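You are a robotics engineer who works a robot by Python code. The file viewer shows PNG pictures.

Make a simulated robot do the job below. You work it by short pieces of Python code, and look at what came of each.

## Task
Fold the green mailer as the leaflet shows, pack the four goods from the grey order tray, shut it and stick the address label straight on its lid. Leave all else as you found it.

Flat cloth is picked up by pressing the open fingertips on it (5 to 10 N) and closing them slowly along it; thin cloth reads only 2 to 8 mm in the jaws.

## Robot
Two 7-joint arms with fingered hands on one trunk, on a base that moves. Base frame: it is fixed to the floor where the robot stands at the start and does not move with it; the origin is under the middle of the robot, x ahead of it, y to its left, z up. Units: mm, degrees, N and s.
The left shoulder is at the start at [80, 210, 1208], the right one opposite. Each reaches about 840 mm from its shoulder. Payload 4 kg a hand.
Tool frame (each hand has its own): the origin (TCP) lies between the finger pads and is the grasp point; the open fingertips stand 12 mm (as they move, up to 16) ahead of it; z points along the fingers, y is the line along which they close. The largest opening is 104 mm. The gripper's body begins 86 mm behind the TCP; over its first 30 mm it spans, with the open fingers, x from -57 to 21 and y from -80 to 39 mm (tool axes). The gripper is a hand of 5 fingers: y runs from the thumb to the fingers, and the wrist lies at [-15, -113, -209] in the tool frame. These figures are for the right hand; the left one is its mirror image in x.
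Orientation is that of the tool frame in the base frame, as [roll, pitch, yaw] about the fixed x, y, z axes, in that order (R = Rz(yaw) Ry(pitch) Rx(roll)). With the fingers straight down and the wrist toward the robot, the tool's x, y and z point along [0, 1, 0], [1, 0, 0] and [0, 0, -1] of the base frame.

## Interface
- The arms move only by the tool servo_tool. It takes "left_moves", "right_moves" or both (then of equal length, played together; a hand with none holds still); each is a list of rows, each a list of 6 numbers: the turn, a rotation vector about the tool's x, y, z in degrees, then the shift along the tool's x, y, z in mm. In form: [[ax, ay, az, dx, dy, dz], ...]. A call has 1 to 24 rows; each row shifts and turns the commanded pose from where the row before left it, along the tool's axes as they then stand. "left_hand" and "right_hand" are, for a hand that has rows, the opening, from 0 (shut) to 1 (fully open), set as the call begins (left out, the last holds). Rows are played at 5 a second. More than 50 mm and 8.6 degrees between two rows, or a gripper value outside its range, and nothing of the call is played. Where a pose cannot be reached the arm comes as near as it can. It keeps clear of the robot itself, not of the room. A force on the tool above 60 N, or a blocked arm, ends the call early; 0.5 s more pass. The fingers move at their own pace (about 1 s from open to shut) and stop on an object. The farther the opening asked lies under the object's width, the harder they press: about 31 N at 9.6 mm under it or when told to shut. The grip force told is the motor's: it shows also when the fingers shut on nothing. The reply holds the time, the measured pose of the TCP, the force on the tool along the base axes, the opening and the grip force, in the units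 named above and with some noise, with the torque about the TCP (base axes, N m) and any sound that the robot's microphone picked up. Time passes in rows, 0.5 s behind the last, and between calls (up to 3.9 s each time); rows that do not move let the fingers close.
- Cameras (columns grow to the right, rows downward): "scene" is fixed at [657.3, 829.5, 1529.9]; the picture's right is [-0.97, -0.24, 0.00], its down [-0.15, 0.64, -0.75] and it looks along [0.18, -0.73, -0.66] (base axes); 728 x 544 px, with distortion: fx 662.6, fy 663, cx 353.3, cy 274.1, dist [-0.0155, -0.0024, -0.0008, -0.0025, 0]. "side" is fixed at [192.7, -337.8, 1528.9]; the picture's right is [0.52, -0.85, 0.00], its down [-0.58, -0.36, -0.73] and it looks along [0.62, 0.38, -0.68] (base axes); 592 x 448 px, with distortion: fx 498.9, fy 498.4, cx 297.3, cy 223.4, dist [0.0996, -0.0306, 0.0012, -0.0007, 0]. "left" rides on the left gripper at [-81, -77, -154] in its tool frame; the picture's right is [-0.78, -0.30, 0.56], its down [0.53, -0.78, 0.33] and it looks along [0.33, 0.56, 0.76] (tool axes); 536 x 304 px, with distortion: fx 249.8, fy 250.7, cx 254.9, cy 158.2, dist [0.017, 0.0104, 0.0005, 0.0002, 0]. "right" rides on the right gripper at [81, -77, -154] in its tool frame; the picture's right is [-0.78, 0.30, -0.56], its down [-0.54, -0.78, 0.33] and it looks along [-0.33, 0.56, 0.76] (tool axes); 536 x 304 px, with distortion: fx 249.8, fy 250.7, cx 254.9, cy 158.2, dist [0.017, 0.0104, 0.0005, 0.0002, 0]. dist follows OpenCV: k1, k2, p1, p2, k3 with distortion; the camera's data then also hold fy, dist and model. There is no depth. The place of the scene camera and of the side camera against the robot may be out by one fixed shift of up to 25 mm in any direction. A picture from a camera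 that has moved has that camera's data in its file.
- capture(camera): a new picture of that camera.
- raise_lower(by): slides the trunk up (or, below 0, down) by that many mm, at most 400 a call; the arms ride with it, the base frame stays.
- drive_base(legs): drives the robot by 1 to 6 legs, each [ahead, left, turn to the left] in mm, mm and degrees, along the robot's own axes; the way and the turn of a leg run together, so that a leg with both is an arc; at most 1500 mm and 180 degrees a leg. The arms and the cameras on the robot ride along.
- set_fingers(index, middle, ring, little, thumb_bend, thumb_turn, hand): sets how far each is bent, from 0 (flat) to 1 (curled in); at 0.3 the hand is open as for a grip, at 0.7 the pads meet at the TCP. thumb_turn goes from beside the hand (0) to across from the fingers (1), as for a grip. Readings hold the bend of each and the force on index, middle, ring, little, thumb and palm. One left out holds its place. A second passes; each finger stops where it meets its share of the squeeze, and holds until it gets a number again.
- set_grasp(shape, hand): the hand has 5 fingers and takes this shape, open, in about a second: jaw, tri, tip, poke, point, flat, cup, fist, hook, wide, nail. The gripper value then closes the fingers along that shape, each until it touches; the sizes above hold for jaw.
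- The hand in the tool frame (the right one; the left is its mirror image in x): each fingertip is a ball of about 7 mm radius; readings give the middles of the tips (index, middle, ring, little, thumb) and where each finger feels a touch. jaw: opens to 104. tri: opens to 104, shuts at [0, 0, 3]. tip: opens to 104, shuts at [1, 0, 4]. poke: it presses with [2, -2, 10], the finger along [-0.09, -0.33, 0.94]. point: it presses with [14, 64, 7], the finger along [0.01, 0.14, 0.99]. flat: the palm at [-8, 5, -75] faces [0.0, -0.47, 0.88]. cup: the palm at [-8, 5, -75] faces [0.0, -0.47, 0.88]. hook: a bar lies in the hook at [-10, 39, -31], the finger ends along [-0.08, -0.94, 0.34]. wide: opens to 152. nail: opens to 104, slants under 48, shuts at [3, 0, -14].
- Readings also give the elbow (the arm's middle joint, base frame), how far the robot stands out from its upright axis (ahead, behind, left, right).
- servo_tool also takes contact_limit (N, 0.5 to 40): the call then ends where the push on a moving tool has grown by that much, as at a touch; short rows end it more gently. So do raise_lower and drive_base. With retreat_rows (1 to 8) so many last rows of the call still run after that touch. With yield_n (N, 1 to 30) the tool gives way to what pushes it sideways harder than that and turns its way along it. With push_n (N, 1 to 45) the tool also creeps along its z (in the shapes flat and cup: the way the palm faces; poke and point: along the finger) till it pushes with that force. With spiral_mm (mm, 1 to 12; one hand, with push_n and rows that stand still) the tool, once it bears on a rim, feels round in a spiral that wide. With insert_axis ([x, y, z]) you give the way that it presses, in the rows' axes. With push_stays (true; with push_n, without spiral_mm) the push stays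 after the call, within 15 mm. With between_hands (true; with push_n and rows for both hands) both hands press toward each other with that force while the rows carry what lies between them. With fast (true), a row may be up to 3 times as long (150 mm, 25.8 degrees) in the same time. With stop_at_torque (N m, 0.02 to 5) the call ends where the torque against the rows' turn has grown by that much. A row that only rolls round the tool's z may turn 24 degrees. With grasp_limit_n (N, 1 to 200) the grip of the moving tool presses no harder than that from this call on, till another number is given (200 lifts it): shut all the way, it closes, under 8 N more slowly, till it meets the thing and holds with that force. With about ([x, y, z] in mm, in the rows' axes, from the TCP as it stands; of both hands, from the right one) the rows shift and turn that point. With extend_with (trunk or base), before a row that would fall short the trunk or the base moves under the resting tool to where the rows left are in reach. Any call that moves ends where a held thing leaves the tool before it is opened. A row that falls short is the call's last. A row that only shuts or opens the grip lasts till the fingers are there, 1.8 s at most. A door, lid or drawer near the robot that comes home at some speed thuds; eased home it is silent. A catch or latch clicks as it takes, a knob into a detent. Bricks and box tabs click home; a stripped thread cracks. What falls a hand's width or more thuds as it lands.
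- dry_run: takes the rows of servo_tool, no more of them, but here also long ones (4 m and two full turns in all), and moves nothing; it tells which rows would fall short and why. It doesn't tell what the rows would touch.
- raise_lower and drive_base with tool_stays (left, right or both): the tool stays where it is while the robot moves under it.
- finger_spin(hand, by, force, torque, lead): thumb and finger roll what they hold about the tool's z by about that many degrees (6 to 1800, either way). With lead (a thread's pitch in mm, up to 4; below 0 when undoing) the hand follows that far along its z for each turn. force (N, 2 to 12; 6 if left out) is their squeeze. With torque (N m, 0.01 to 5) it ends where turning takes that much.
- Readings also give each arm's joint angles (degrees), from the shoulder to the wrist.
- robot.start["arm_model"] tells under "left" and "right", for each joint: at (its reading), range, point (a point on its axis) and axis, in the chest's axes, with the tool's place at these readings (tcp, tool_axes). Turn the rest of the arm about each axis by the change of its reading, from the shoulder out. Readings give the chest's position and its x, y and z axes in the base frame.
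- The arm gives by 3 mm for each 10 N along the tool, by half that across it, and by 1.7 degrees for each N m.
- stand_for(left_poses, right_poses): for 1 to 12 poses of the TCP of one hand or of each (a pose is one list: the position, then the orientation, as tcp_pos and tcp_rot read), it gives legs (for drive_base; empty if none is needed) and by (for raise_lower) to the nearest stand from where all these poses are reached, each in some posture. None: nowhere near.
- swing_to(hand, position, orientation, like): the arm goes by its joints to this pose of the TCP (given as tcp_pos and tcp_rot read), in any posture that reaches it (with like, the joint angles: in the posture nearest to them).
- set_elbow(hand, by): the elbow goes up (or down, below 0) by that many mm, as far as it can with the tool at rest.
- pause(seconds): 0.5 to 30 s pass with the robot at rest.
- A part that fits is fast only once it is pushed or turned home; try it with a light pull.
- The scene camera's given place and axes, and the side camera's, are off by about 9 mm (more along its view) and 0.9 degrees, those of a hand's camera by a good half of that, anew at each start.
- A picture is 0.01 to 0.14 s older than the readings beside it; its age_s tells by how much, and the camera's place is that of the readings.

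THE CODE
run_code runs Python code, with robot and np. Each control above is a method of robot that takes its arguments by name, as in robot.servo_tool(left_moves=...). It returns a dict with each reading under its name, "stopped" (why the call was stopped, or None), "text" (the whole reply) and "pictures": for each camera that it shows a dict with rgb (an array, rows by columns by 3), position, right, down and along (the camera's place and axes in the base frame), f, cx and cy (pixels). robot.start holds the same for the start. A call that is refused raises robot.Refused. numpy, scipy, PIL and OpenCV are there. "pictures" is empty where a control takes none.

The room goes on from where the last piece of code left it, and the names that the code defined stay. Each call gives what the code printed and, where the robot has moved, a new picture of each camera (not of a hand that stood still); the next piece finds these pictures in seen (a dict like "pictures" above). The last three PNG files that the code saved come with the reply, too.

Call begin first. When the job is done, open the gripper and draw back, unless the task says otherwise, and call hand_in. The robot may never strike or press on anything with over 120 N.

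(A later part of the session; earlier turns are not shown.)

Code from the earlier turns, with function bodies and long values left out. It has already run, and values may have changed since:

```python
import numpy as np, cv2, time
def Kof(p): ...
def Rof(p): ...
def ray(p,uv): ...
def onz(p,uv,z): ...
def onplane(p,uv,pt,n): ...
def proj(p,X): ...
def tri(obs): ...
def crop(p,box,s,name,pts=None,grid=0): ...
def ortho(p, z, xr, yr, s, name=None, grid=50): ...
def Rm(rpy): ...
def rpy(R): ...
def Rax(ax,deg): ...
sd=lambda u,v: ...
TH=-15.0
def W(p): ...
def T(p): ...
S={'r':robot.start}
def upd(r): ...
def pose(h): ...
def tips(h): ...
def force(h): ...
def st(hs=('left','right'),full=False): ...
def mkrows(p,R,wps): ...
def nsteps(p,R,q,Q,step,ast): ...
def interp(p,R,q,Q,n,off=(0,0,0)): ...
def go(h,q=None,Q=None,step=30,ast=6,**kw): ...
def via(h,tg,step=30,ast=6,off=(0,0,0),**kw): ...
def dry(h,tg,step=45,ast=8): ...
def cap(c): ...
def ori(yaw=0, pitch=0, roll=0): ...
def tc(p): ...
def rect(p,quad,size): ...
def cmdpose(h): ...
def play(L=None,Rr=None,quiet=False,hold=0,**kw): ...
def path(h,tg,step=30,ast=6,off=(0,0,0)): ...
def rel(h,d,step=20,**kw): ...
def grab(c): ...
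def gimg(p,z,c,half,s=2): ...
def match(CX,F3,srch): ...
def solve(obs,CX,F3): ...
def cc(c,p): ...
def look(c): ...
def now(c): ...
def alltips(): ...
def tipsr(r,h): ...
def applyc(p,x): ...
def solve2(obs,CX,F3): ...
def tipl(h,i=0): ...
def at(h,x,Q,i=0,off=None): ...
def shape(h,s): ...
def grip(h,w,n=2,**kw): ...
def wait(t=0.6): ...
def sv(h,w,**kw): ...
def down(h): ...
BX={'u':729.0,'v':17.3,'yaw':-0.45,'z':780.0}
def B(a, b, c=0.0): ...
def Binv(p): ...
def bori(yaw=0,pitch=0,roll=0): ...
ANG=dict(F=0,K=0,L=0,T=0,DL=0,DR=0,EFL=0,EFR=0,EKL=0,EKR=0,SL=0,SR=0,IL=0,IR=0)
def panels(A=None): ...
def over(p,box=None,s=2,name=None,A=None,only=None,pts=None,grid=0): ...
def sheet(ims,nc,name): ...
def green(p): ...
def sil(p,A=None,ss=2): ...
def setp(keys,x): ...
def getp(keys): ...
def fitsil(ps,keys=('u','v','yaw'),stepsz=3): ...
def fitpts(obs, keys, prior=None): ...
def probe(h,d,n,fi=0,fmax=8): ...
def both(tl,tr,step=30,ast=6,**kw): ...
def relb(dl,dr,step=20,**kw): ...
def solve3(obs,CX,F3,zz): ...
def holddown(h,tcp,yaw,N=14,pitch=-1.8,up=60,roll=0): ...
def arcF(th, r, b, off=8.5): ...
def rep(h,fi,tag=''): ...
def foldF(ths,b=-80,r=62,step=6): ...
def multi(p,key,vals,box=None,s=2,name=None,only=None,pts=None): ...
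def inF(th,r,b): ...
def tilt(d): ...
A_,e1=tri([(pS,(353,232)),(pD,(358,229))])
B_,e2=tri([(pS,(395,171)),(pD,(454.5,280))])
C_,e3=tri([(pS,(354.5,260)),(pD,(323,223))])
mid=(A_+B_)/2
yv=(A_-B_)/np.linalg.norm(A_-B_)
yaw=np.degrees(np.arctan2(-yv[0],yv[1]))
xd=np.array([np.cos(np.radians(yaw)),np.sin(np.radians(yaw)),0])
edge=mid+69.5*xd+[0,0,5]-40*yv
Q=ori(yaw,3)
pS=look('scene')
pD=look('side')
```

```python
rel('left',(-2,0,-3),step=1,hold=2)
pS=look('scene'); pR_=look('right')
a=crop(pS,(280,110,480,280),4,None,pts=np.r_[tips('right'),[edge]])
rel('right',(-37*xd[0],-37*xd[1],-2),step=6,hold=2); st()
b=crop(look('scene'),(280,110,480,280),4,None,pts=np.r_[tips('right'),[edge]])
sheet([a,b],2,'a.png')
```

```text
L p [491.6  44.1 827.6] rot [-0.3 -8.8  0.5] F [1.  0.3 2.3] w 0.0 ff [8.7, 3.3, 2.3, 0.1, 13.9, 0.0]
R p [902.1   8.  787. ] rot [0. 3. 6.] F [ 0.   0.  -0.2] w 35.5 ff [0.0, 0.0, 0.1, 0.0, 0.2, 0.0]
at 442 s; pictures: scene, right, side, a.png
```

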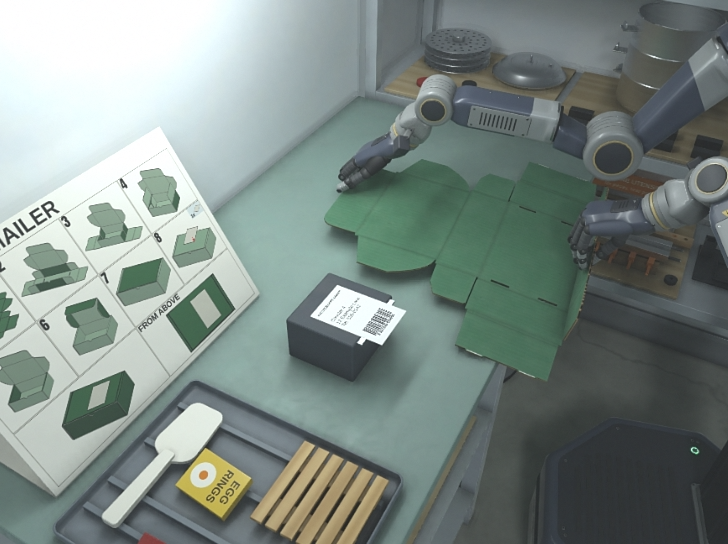

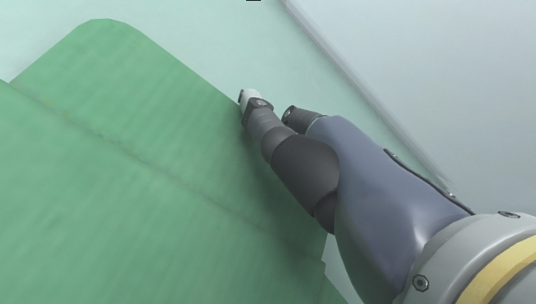

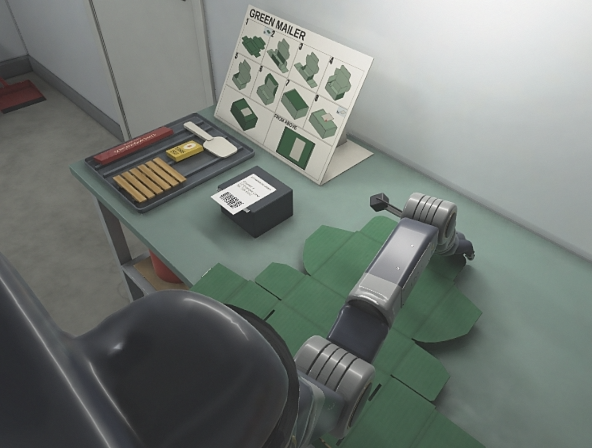

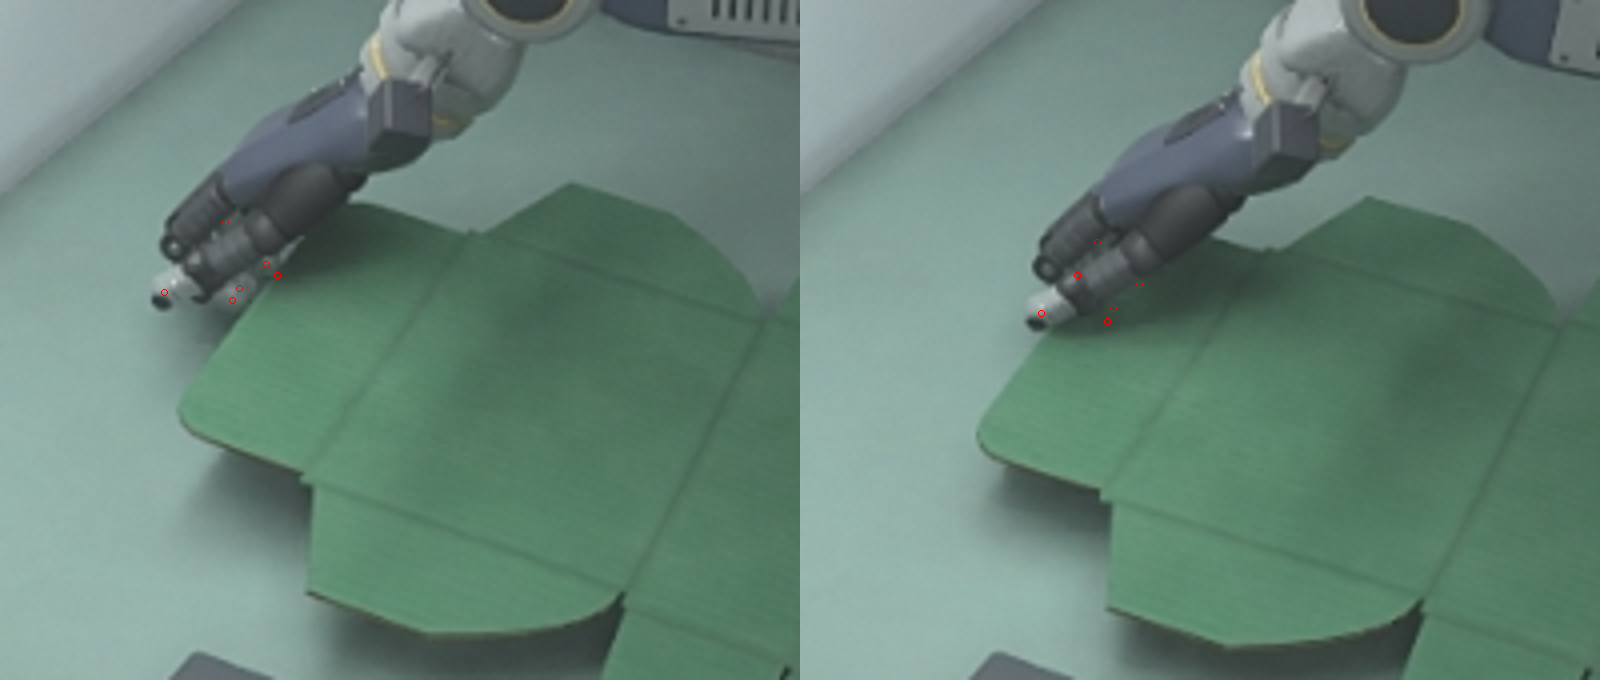

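```python
p,R=cmdpose('left')
via('left',[(p+[9,0,7],ori(0.5,0))],step=3,ast=2,hold=2); st()
grip('left',0.5,4); rel('left',(0,0,70))
shape('left','tri')
ANG.update(K=5); BX.update(u=582,v=22.4,yaw=6)
fitsil([look('scene'),look('left')],('u','v','yaw','K'))
holddown('left',(35,55),-70,N=20,pitch=-1.5,up=125)
st(full=True); print(Binv(tips('right')))
over(look('scene'),(280,110,620,400),3.5,'a.png',pts=alltips())
```

```text
L p [500.3  44.4 833.3] rot [ 0.  -0.1  0.3] F [-0.6  0.4  0.1] w 0.0 ff [8.5, 3.0, 1.8, 0.0, 13.7, 0.1]
R p [902.1   7.9 787. ] rot [-0.1  3.2  6. ] F [-0.1  0.5 -0.5] w 35.5 ff [0.0, 0.0, 0.4, 0.0, 0.0, 0.1]
fit {'u': 585.3, 'v': 11.3, 'yaw': 7.1, 'K': 6.0} cost 18661
hold [0.0, 11.0, 0.1, 0.0, 10.9, 0.0] [-5.7  4.3 20.1]
L p [614.6  71.  792. ] rot [  0.3  -1.9 -62.9] F [-5.7  4.3 20.1] w 93.4 ff [0.0, 11.0, 0.1, 0.0, 10.9, 0.0]
   j [-6.9, 21.1, -27.2, 86.2, 35.6, -75.6, -42.7] elbow [305.4 286.2 900.9] 
   tips [[634.0, 15.7, 791.8], [648.5, 22.4, 790.0], [630.9, 90.1, 846.7], [641.7, 96.6, 853.9], [587.3, 123.0, 789.0]]
R p [901.2   8.8 787.6] rot [-0.2  3.2  6. ] F [ 0.4  0.1 -0.5] w 35.5 ff [0.3, 0.0, 0.9, 0.1, 0.0, 0.1]
   j [-1.0, 44.7, 2.8, 49.7, -6.9, -60.7, 8.8] elbow [511.4 -88.5 960.3] 
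   tips [[934.2, 20.2, 801.4], [940.0, 2.7, 796.5], [936.2, -16.9, 800.4], [969.6, -34.9, 805.2], [945.7, 63.4, 826.6]]
[[347.2 -34.3  21.4]
 [350.9 -52.4  16.5]
 [344.7 -71.3  20.4]
 [375.6 -93.3  25.2]
 [364.1   7.2  46.6]]
at 457 s; pictures: scene, left, side, a.png
```

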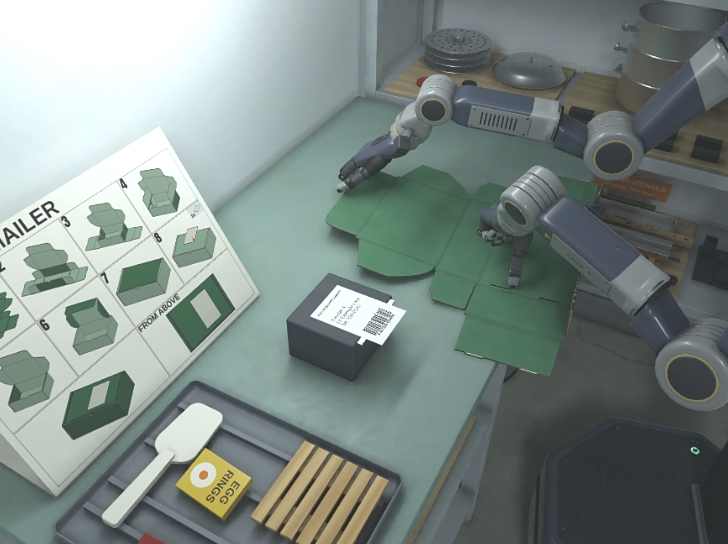

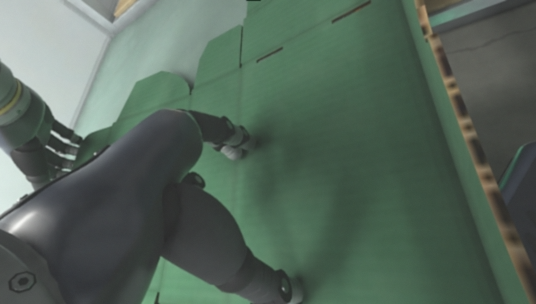

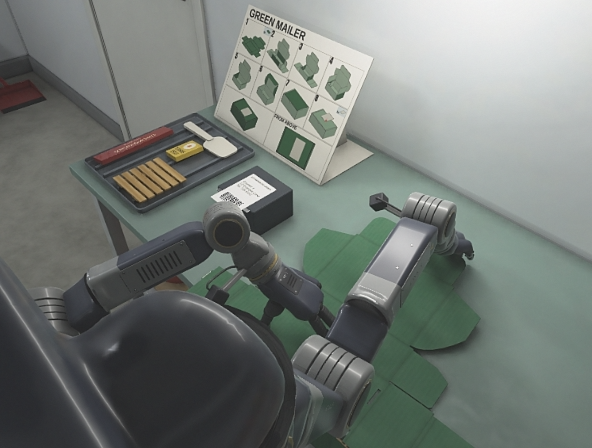

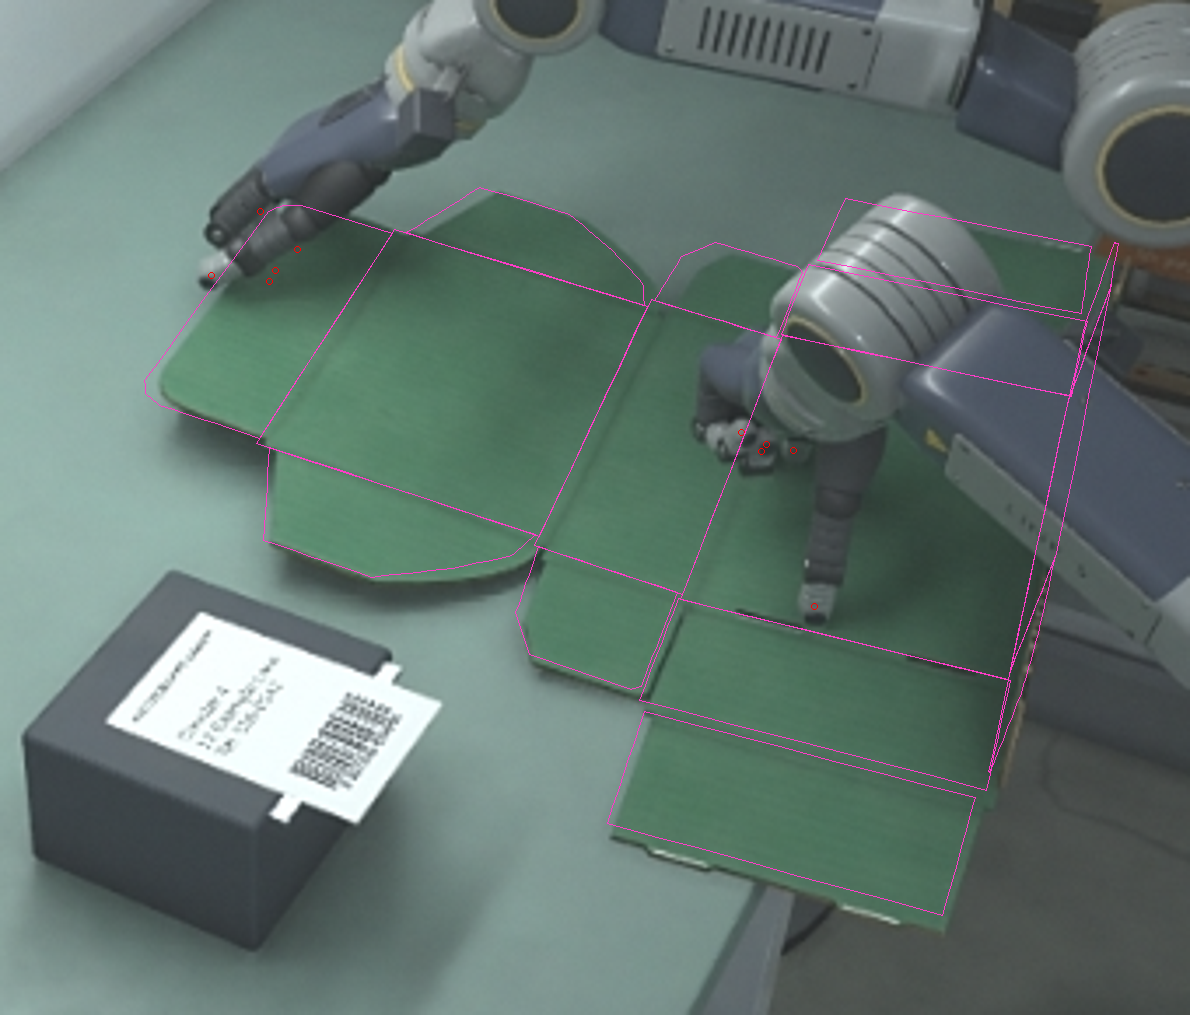

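```python
def cp(box,s): return lambda x,y:(box[0]+x/s-.5,box[1]+y/s-.5)
f=cp((280,110),3.5); pS=now('scene')
fitpts([(pS,'IL',2,f(611,834)),(pS,'IL',1,f(944,928)),(pS,'base',2,f(683,610)),(pS,'L',2,f(268,440)),(pS,'DL',4,f(267,541)),(pS,'DR',4,f(497,192))],('u','v','yaw','K'))
print(Binv(tips('right')))
def arcK(th,r,b,off=9):
    c,s=np.cos(np.radians(th)),np.sin(np.radians(th))
    return B(77+r*c+off*s,b,r*s-off*c)
t=Binv(tips('right')[0]); bK=t[1]; rK=np.hypot(t[0]-77,t[2]); print(rK,bK)
for th in (12,20,30,40,50,62):
    via('right',[at('right',arcK(th,rK-1,bK),bori(0,3-th*0.3))],step=12,hold=2); rep('right',0,th)
over(look('scene'),(280,60,620,400),3,'a.png',pts=alltips(),A=dict(K=55,L=10))
```

```text
fit {'u': 577.9, 'v': 17.1, 'yaw': 6.1, 'K': 6.7} res [-0.8 -0.3 -0.1  0.6  1.2 -0.5 -0.9  0.7  0.8 -0.  -0.3 -0.9]
[[354.5 -34.5  21.4]
 [358.6 -52.6  16.5]
 [352.6 -71.6  20.4]
 [384.  -93.1  25.2]
 [370.6   7.2  46.6]]
278.37045702645594 -34.53046070203441
12 tip [350.4 -35.3  49.1] F [ 0.9  0.1 -0.8] [0.1, 0.1, 0.5, 0.1, 0.1, 0.1] | other [-7.   5.3 18.8]
20 tip [341.8 -35.6  85.9] F [ 0.3 -0.6 -0.5] [0.4, 0.1, 0.3, 0.0, 0.0, 0.0] | other [-6.5  5.7 20.4]
30 tip [321.2 -33.9 130.9] F [-0.5  0.2 -1.4] [0.6, 0.0, 0.5, 0.0, 0.0, 0.0] | other [-6.3  3.4 20.4]
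40 tip [295.7 -34.2 170.7] F [ 0.4 -0.4 -1.1] [0.6, 0.0, 0.4, 0.0, 0.0, 0.0] | other [-5.2  3.1 19.8]
50 tip [260.8 -35.3 207.6] F [ 0.3 -0.  -1. ] [0.6, 0.0, 0.7, 0.1, 0.0, 0.1] | other [-6.1  3.6 18.7]
62 tip [216.8 -34.4 240.9] F [ 0.7 -0.2 -1.7] [0.4, 0.0, 0.7, 0.1, 0.1, 0.0] | other [-5.6  2.7 20.3]
at 469 s; pictures: scene, right, side, a.png
```

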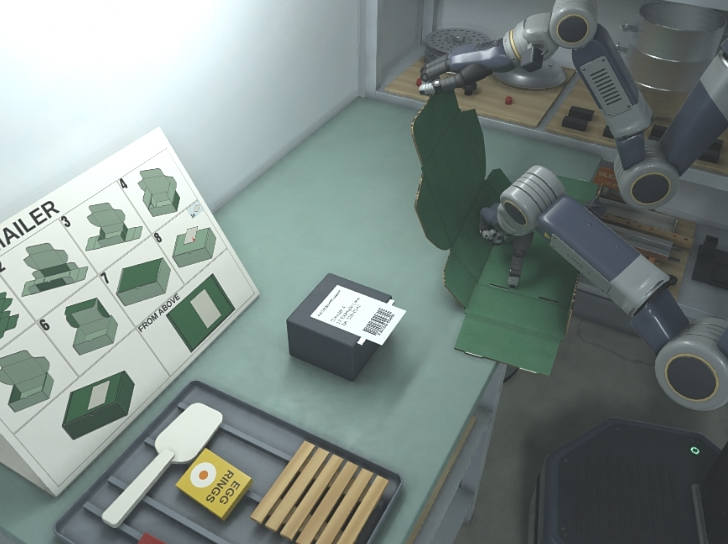

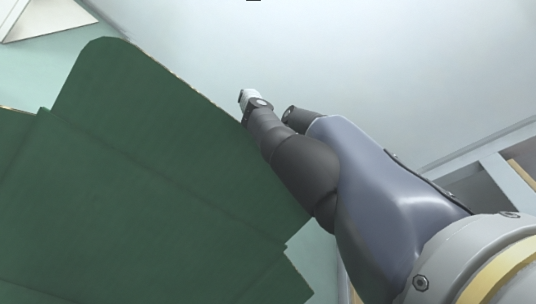

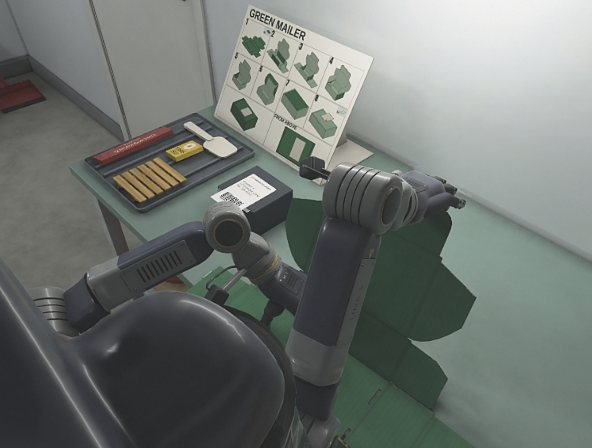

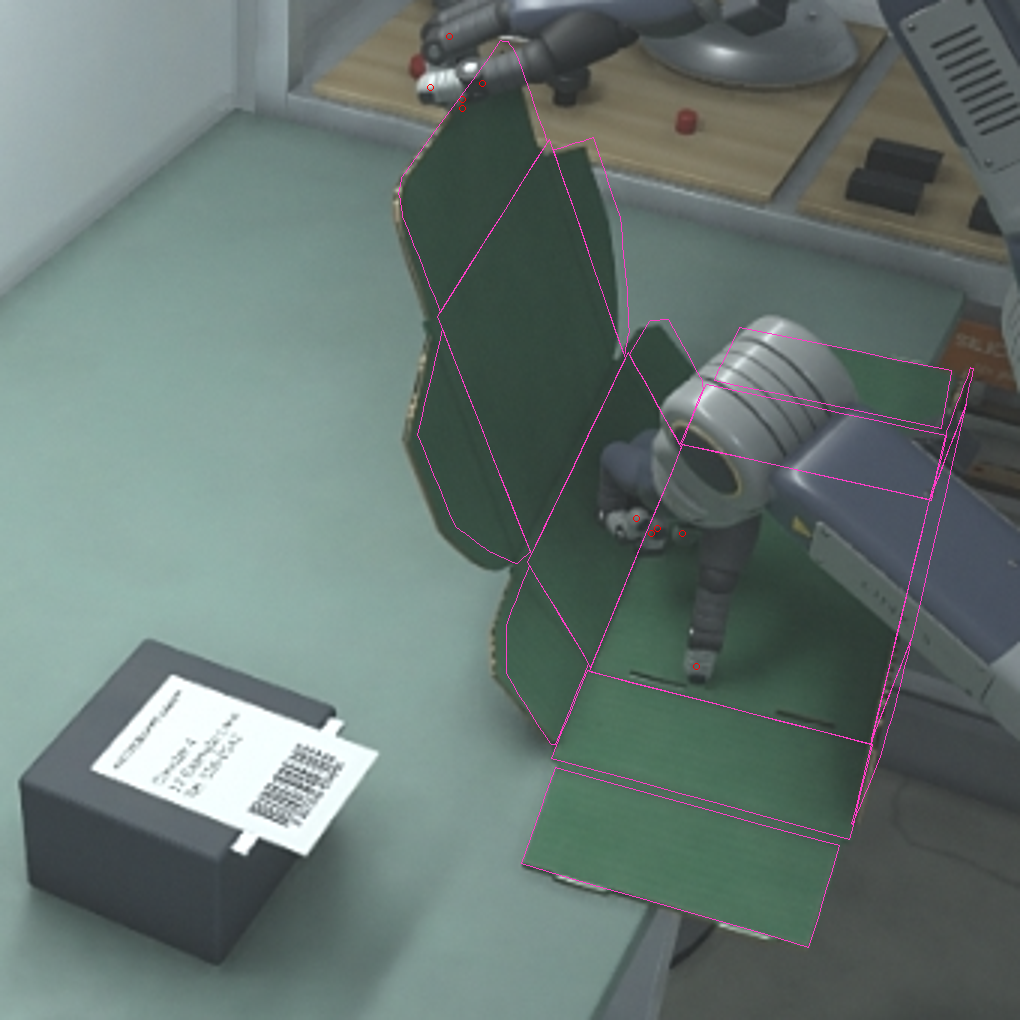

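```python
for th in (70,78):
    via('right',[at('right',arcK(th,rK-2,bK),bori(0,3-th*0.3))],step=12,hold=2); rep('right',0,th); print(S['r']['left_finger forces'])
for th in (65,55,45,35,27):
    via('right',[at('right',arcK(th,rK-1,bK),bori(0,3-th*0.3))],step=12,hold=2); rep('right',0,th)
    if sum(S['r']['right_finger forces'])<0.3 and th<50: break
over(look('scene'),(280,60,620,400),3,'a.png',pts=alltips(),A=dict(K=40,L=0))
```

```text
70 tip [180.5 -34.1 255.4] F [1.4 0.3 0.4] [0.3, 0.1, 0.7, 0.1, 0.1, 0.0] | other [-5.1  3.2 18.9]
[0.0, 18.1, 0.0, 0.1, 7.6, 0.1]
78 tip [142.2 -34.4 268.9] F [ 0.8  0.4 -0.5] [0.2, 0.0, 0.6, 0.0, 0.1, 0.0] | other [-5.6  3.4 19.3]
[0.0, 22.4, 0.0, 0.1, 8.8, 0.1]
65 tip [203.7 -34.9 247.7] F [ 0.3  0.4 -0.1] [0.0, 0.0, 0.4, 0.1, 0.1, 0.1] | other [-5.   3.1 18.3]
55 tip [242.1 -34.1 222.4] F [-0.2  0.5  0.1] [0.1, 0.1, 0.1, 0.0, 0.0, 0.0] | other [-4.4  2.6 19.1]
45 tip [279.7 -36.2 189.9] F [-0.5  0.4  0.6] [0.0, 0.0, 0.1, 0.1, 0.4, 0.0] | other [-4.4  1.5 18.4]
35 tip [310.4 -33.6 150.8] F [ 0.5 -1.   2.3] [0.0, 0.0, 0.0, 0.1, 1.3, 0.0] | other [-3.7  2.4 19.6]
27 tip [326.7 -34.8 118.5] F [ 0.9 -0.1  1.5] [0.0, 0.1, 0.0, 0.0, 1.2, 0.0] | other [-4.   1.2 18.7]
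at 482 s; pictures: scene, right, side, a.png
```

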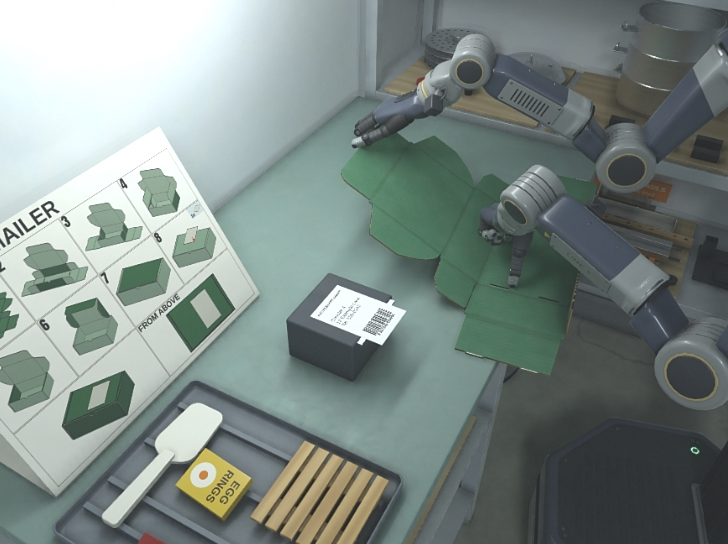

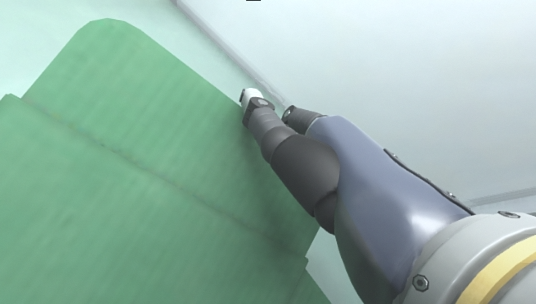

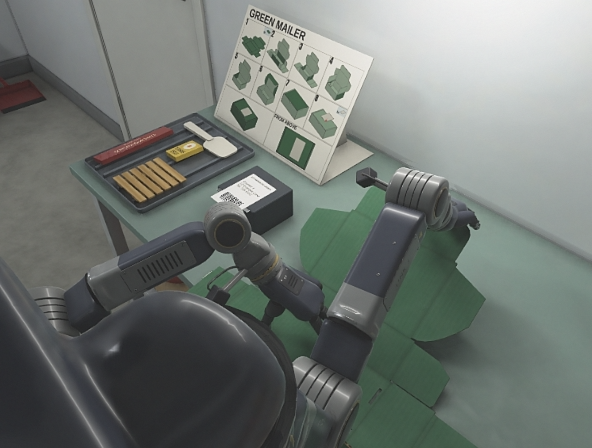

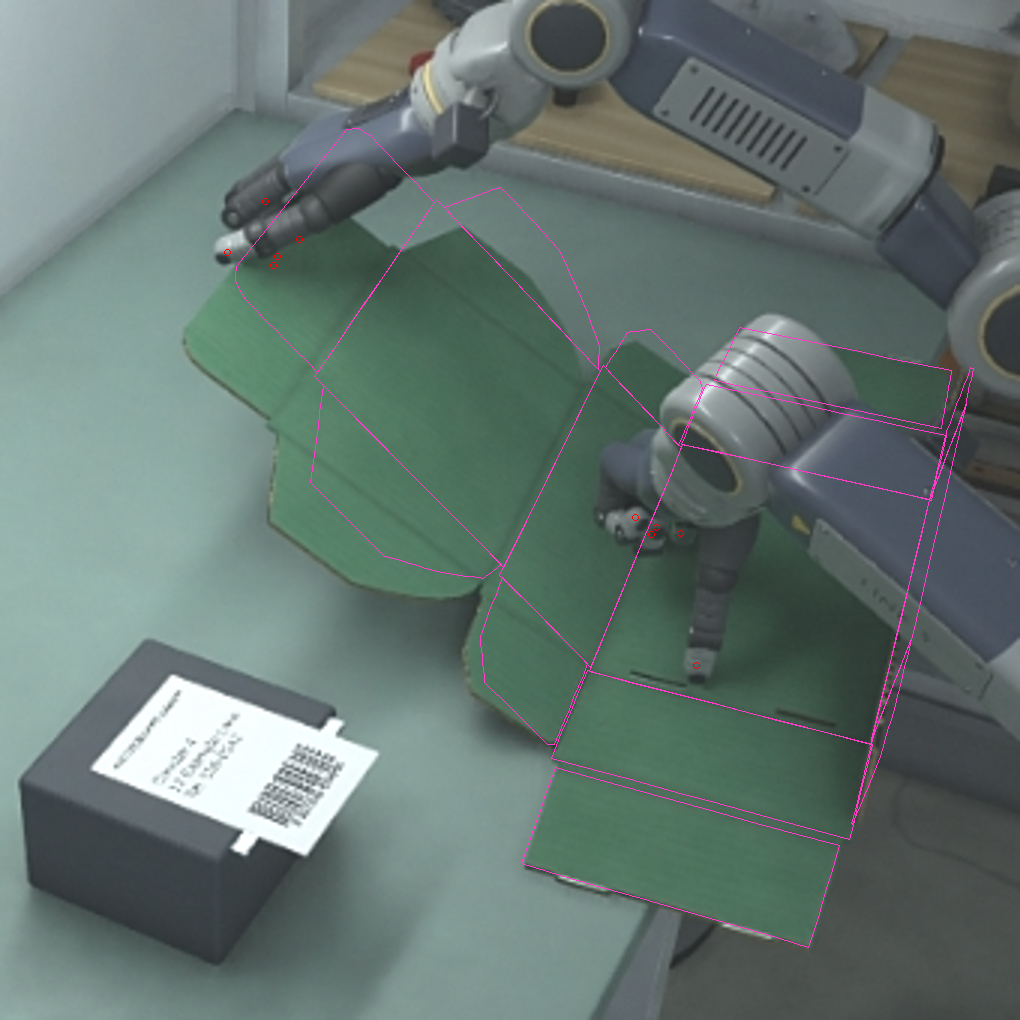

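```python
for th in (35,42,48,56,48):
    via('right',[at('right',arcK(th,rK-1,bK),bori(0,3-th*0.3))],step=12,hold=2); rep('right',0,th)
via('right',[at('right',arcK(46,rK+40,bK),bori(0,3-46*0.3))],step=10,hold=2); rep('right',0)
rel('right',(0,-60,80))
rel('left',(0,0,120))
via('left',[(B(-60,150,170),bori(-20))])
over(look('scene'),(280,60,620,400),3,'a.png',pts=alltips(),A=dict(K=40,L=0))
```

```text
35 tip [308.3 -34.8 151.2] F [0.9 0.2 0. ] [0.0, 0.1, 0.0, 0.1, 0.0, 0.0] | other [-3.3  2.2 21.1]
42 tip [290.4 -36.1 178.7] F [-0.1 -0.1  0.2] [0.0, 0.0, 0.0, 0.0, 0.1, 0.1] | other [-2.5  1.6 20.3]
48 tip [270.9 -32.8 201.7] F [ 0.3  0.1 -0.5] [0.1, 0.0, 0.1, 0.0, 0.0, 0.0] | other [-3.4  2.4 20.5]
56 tip [239.6 -35.3 223.9] F [ 1.4  0.6 -1.3] [0.0, 0.0, 0.4, 0.0, 0.0, 0.1] | other [-4.2  1.7 20.5]
48 tip [268.7 -35.6 201.8] F [-0.3 -0.1  0.6] [0.0, 0.0, 0.2, 0.1, 0.1, 0.0] | other [-3.9  1.9 19.4]
 tip [304.2 -33.9 222.6] F [0.2 0.7 0.1] [0.1, 0.0, 0.1, 0.0, 0.1, 0.0] | other [-3.   1.  20.4]
at 499 s; pictures: scene, right, left, side, a.png
```

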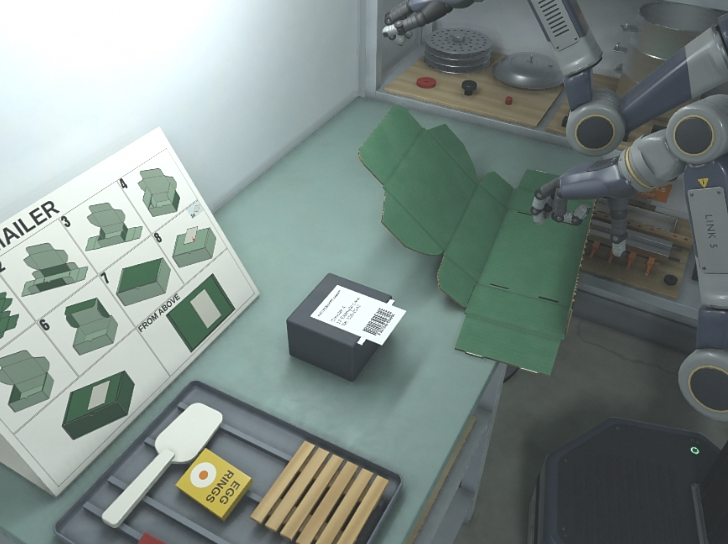

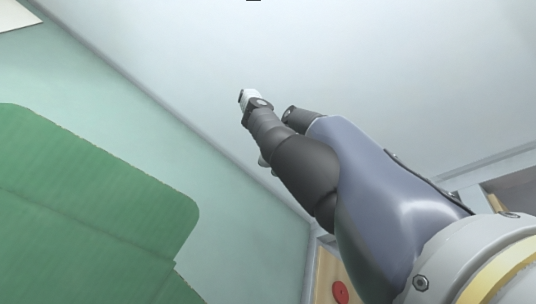

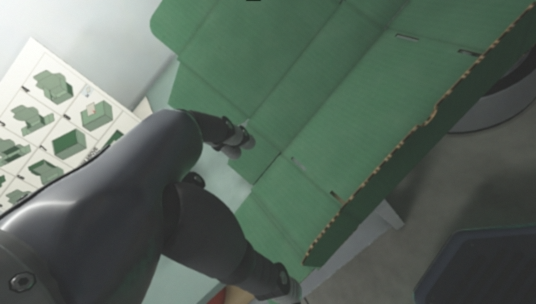

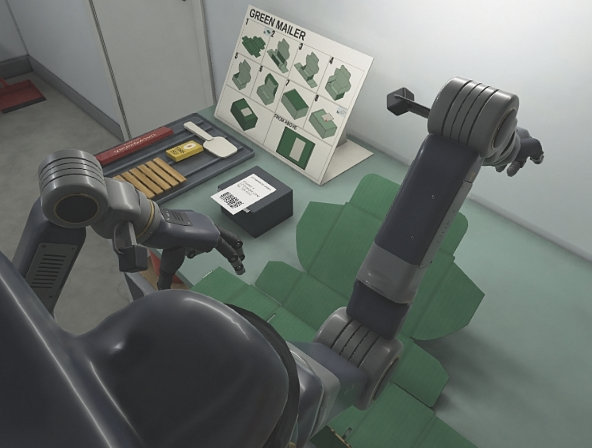

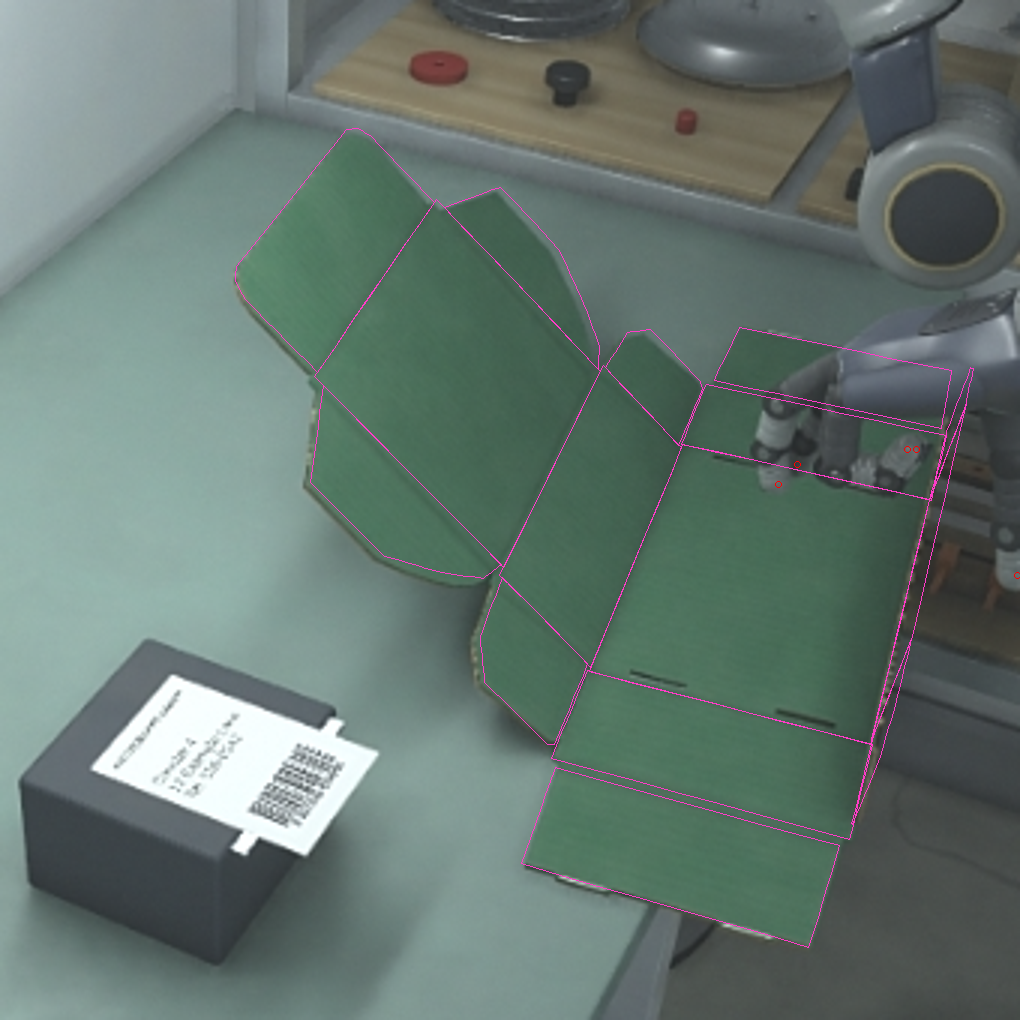

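```python
h8=r'''
def basepos():
    r=S['r']['robot x, y, heading']; p=T([r[0],r[1],0]); return np.array([p[0],p[1],r[2]-TH,S['r']['chest position'][2]])
def stance(u,v,hd=0,z=None,stay=None):
    b=basepos(); d=Rax('z',-b[2])@np.array([u-b[0],v-b[1],0]); legs=[]
    if np.hypot(d[0],d[1])>4: legs.append([float(d[0]),float(d[1]),0.])
    if abs(hd-b[2])>1: legs.append([0.,0.,float(hd-b[2])])
    kw={'tool_stays':stay} if stay else {}
    if z is not None and z>b[3]+5:
        r=upd(robot.raise_lower(by=float(z-b[3]),**kw))
        if r['stopped']: print(r['stopped'])
    if legs:
        r=upd(robot.drive_base(legs=legs,**kw))
        if r['stopped']: print(r['stopped'])
    if z is not None and z<b[3]-5:
        r=upd(robot.raise_lower(by=float(z-b[3]),**kw))
        if r['stopped']: print(r['stopped'])
    print('base',basepos())
def both(tl,tr,step=30,ast=6,**kw):
    a=path('left',tl,step,ast); b=path('right',tr,step,ast); return play(L=a,Rr=b,**kw)
def grip2(wl,wr,n=3,**kw): return upd(robot.servo_tool(left_moves=[[0]*6]*n,right_moves=[[0]*6]*n,left_hand=wl,right_hand=wr,**kw))
def carry(u,v,yaw,lift=0,step=8):
    # both hands hold the box: move it in the plane
    c0=np.array([BX['u'],BX['v'],0.]); c1=np.array([u,v,0.]); dy=yaw-BX['yaw']
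    n=int(max(np.linalg.norm(c1-c0)/step,abs(dy)/2,1))+1; W_={}
    for h in ('left','right'):
        p,R=cmdpose(h); W_[h]=[]
        for i in range(1,n+1):
            M=Rax('z',dy*i/n); W_[h].append((c0+(c1-c0)*i/n+M@(p-c0),M@R))
    r=play(L=W_['left'],Rr=W_['right'],hold=1); BX.update(u=u,v=v,yaw=yaw); return r
'''
open('h8.py','w').write(h8); exec(h8)
ANG.update(K=40,L=0)
via('right',[((700,-150,1060),ori(0,-10))])
via('left',[((600,220,960),ori(0,0))])
stance(70,40,0,1210,stay='both')
via('right',[((560,-150,960),ori(0,0))])
for h in ('left','right'): shape(h,'jaw')
grip2(0.45,0.45)
both([(B(-81,92,130),bori(0,0,-20)),(B(-81,92,58),bori(0,0,-20))],[(B(-81,-92,130),bori(0,0,20)),(B(-81,-92,58),bori(0,0,20))],step=15,hold=1)
st(full=True)
```

```text
base [  68.7   44.6    0.3 1213.4]
L p [488.   99.7 837.6] rot [-19.9  -0.    6.1] F [0.2 0.3 0.7] w 46.7 ff [0.1, 0.0, 0.1, 0.1, 0.0, 0.0]
   j [-4.0, -5.5, -16.1, 113.7, -2.3, -67.0, 32.1] elbow [102.2 262.1 915.9] 
   tips [[518.5, 95.9, 835.5], [518.3, 111.4, 830.4], [516.5, 128.0, 828.4], [514.9, 147.7, 833.8], [457.5, 95.6, 834.2]]
R p [507.  -82.8 839.6] rot [19.8  0.4  5.8] F [-0.1 -0.2  1. ] w 47.3 ff [0.0, 0.0, 0.1, 0.0, 0.0, 0.1]
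   j [-57.6, -1.5, 60.5, 110.4, 22.8, -74.4, -0.4] elbow [ 123.4 -167.7  912.1] 
   tips [[535.7, -72.3, 837.7], [538.1, -88.6, 832.4], [541.2, -104.9, 830.0], [544.4, -122.2, 836.6], [476.1, -85.1, 837.1]]
at 522 s; pictures: scene, right, left, side
```

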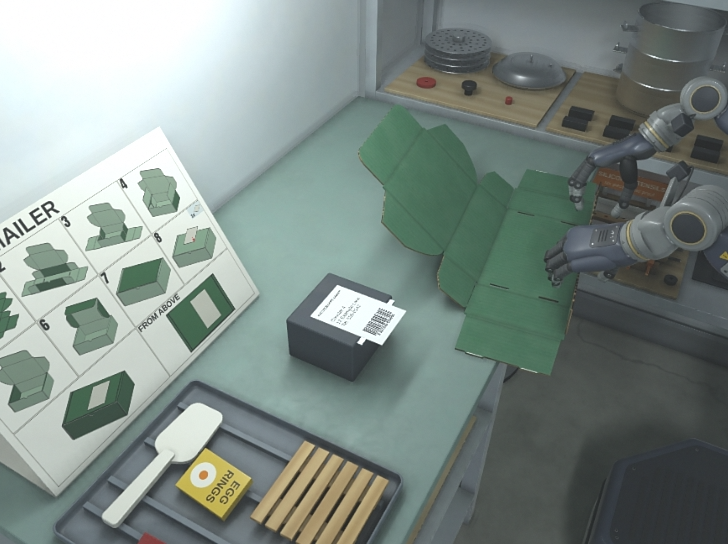

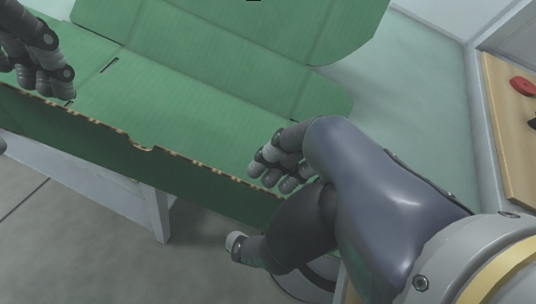

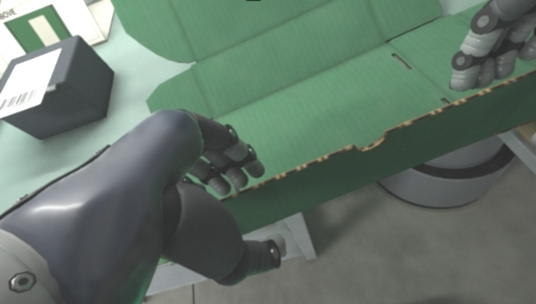

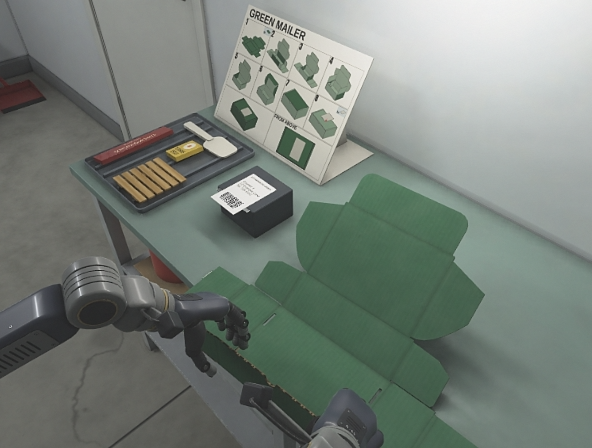

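```python
grip2(0,0,6,grasp_limit_n=8); st()
relb((0,0,2),(0,0,2))
carry(665,-5,0); st()
grip2(0.45,0.45,4); relb((0,0,70),(0,0,70)); relb((-40,80,30),(-40,-50,30))
fitsil([look('side'),look('scene')],('u','v','yaw','K'))
over(look('side'),(200,130,592,448),3,'b.png',pts=alltips())
over(look('scene'),(280,60,620,400),3,'a.png',pts=alltips())
```

```text
L p [488.   99.6 837.9] rot [-19.9  -0.1   6.1] F [ 0.   0.2 -0.5] w 0.3 ff [4.1, 1.6, 1.5, 0.5, 7.6, 0.0]
R p [507.  -82.7 839.7] rot [19.8  0.2  6.1] F [ 0.6 -0.7  0. ] w 1.2 ff [1.7, 2.3, 2.5, 0.1, 6.5, 0.1]
L p [583.8  85.7 839.6] rot [-20.3  -0.1   0.1] F [0.8 1.  0.2] w 0.3 ff [4.7, 0.7, 2.4, 0.6, 7.7, 0.0]
R p [584.8 -97.6 840.5] rot [19.8  0.1 -0.1] F [-0.5 -1.7  1. ] w 0.4 ff [1.9, 1.6, 2.9, 0.2, 7.1, 0.1]
fit {'u': 652.7, 'v': -1.9, 'yaw': 0.9, 'K': 39.2} cost 11141
at 534 s; pictures: scene, right, left, side, b.png, a.png
```

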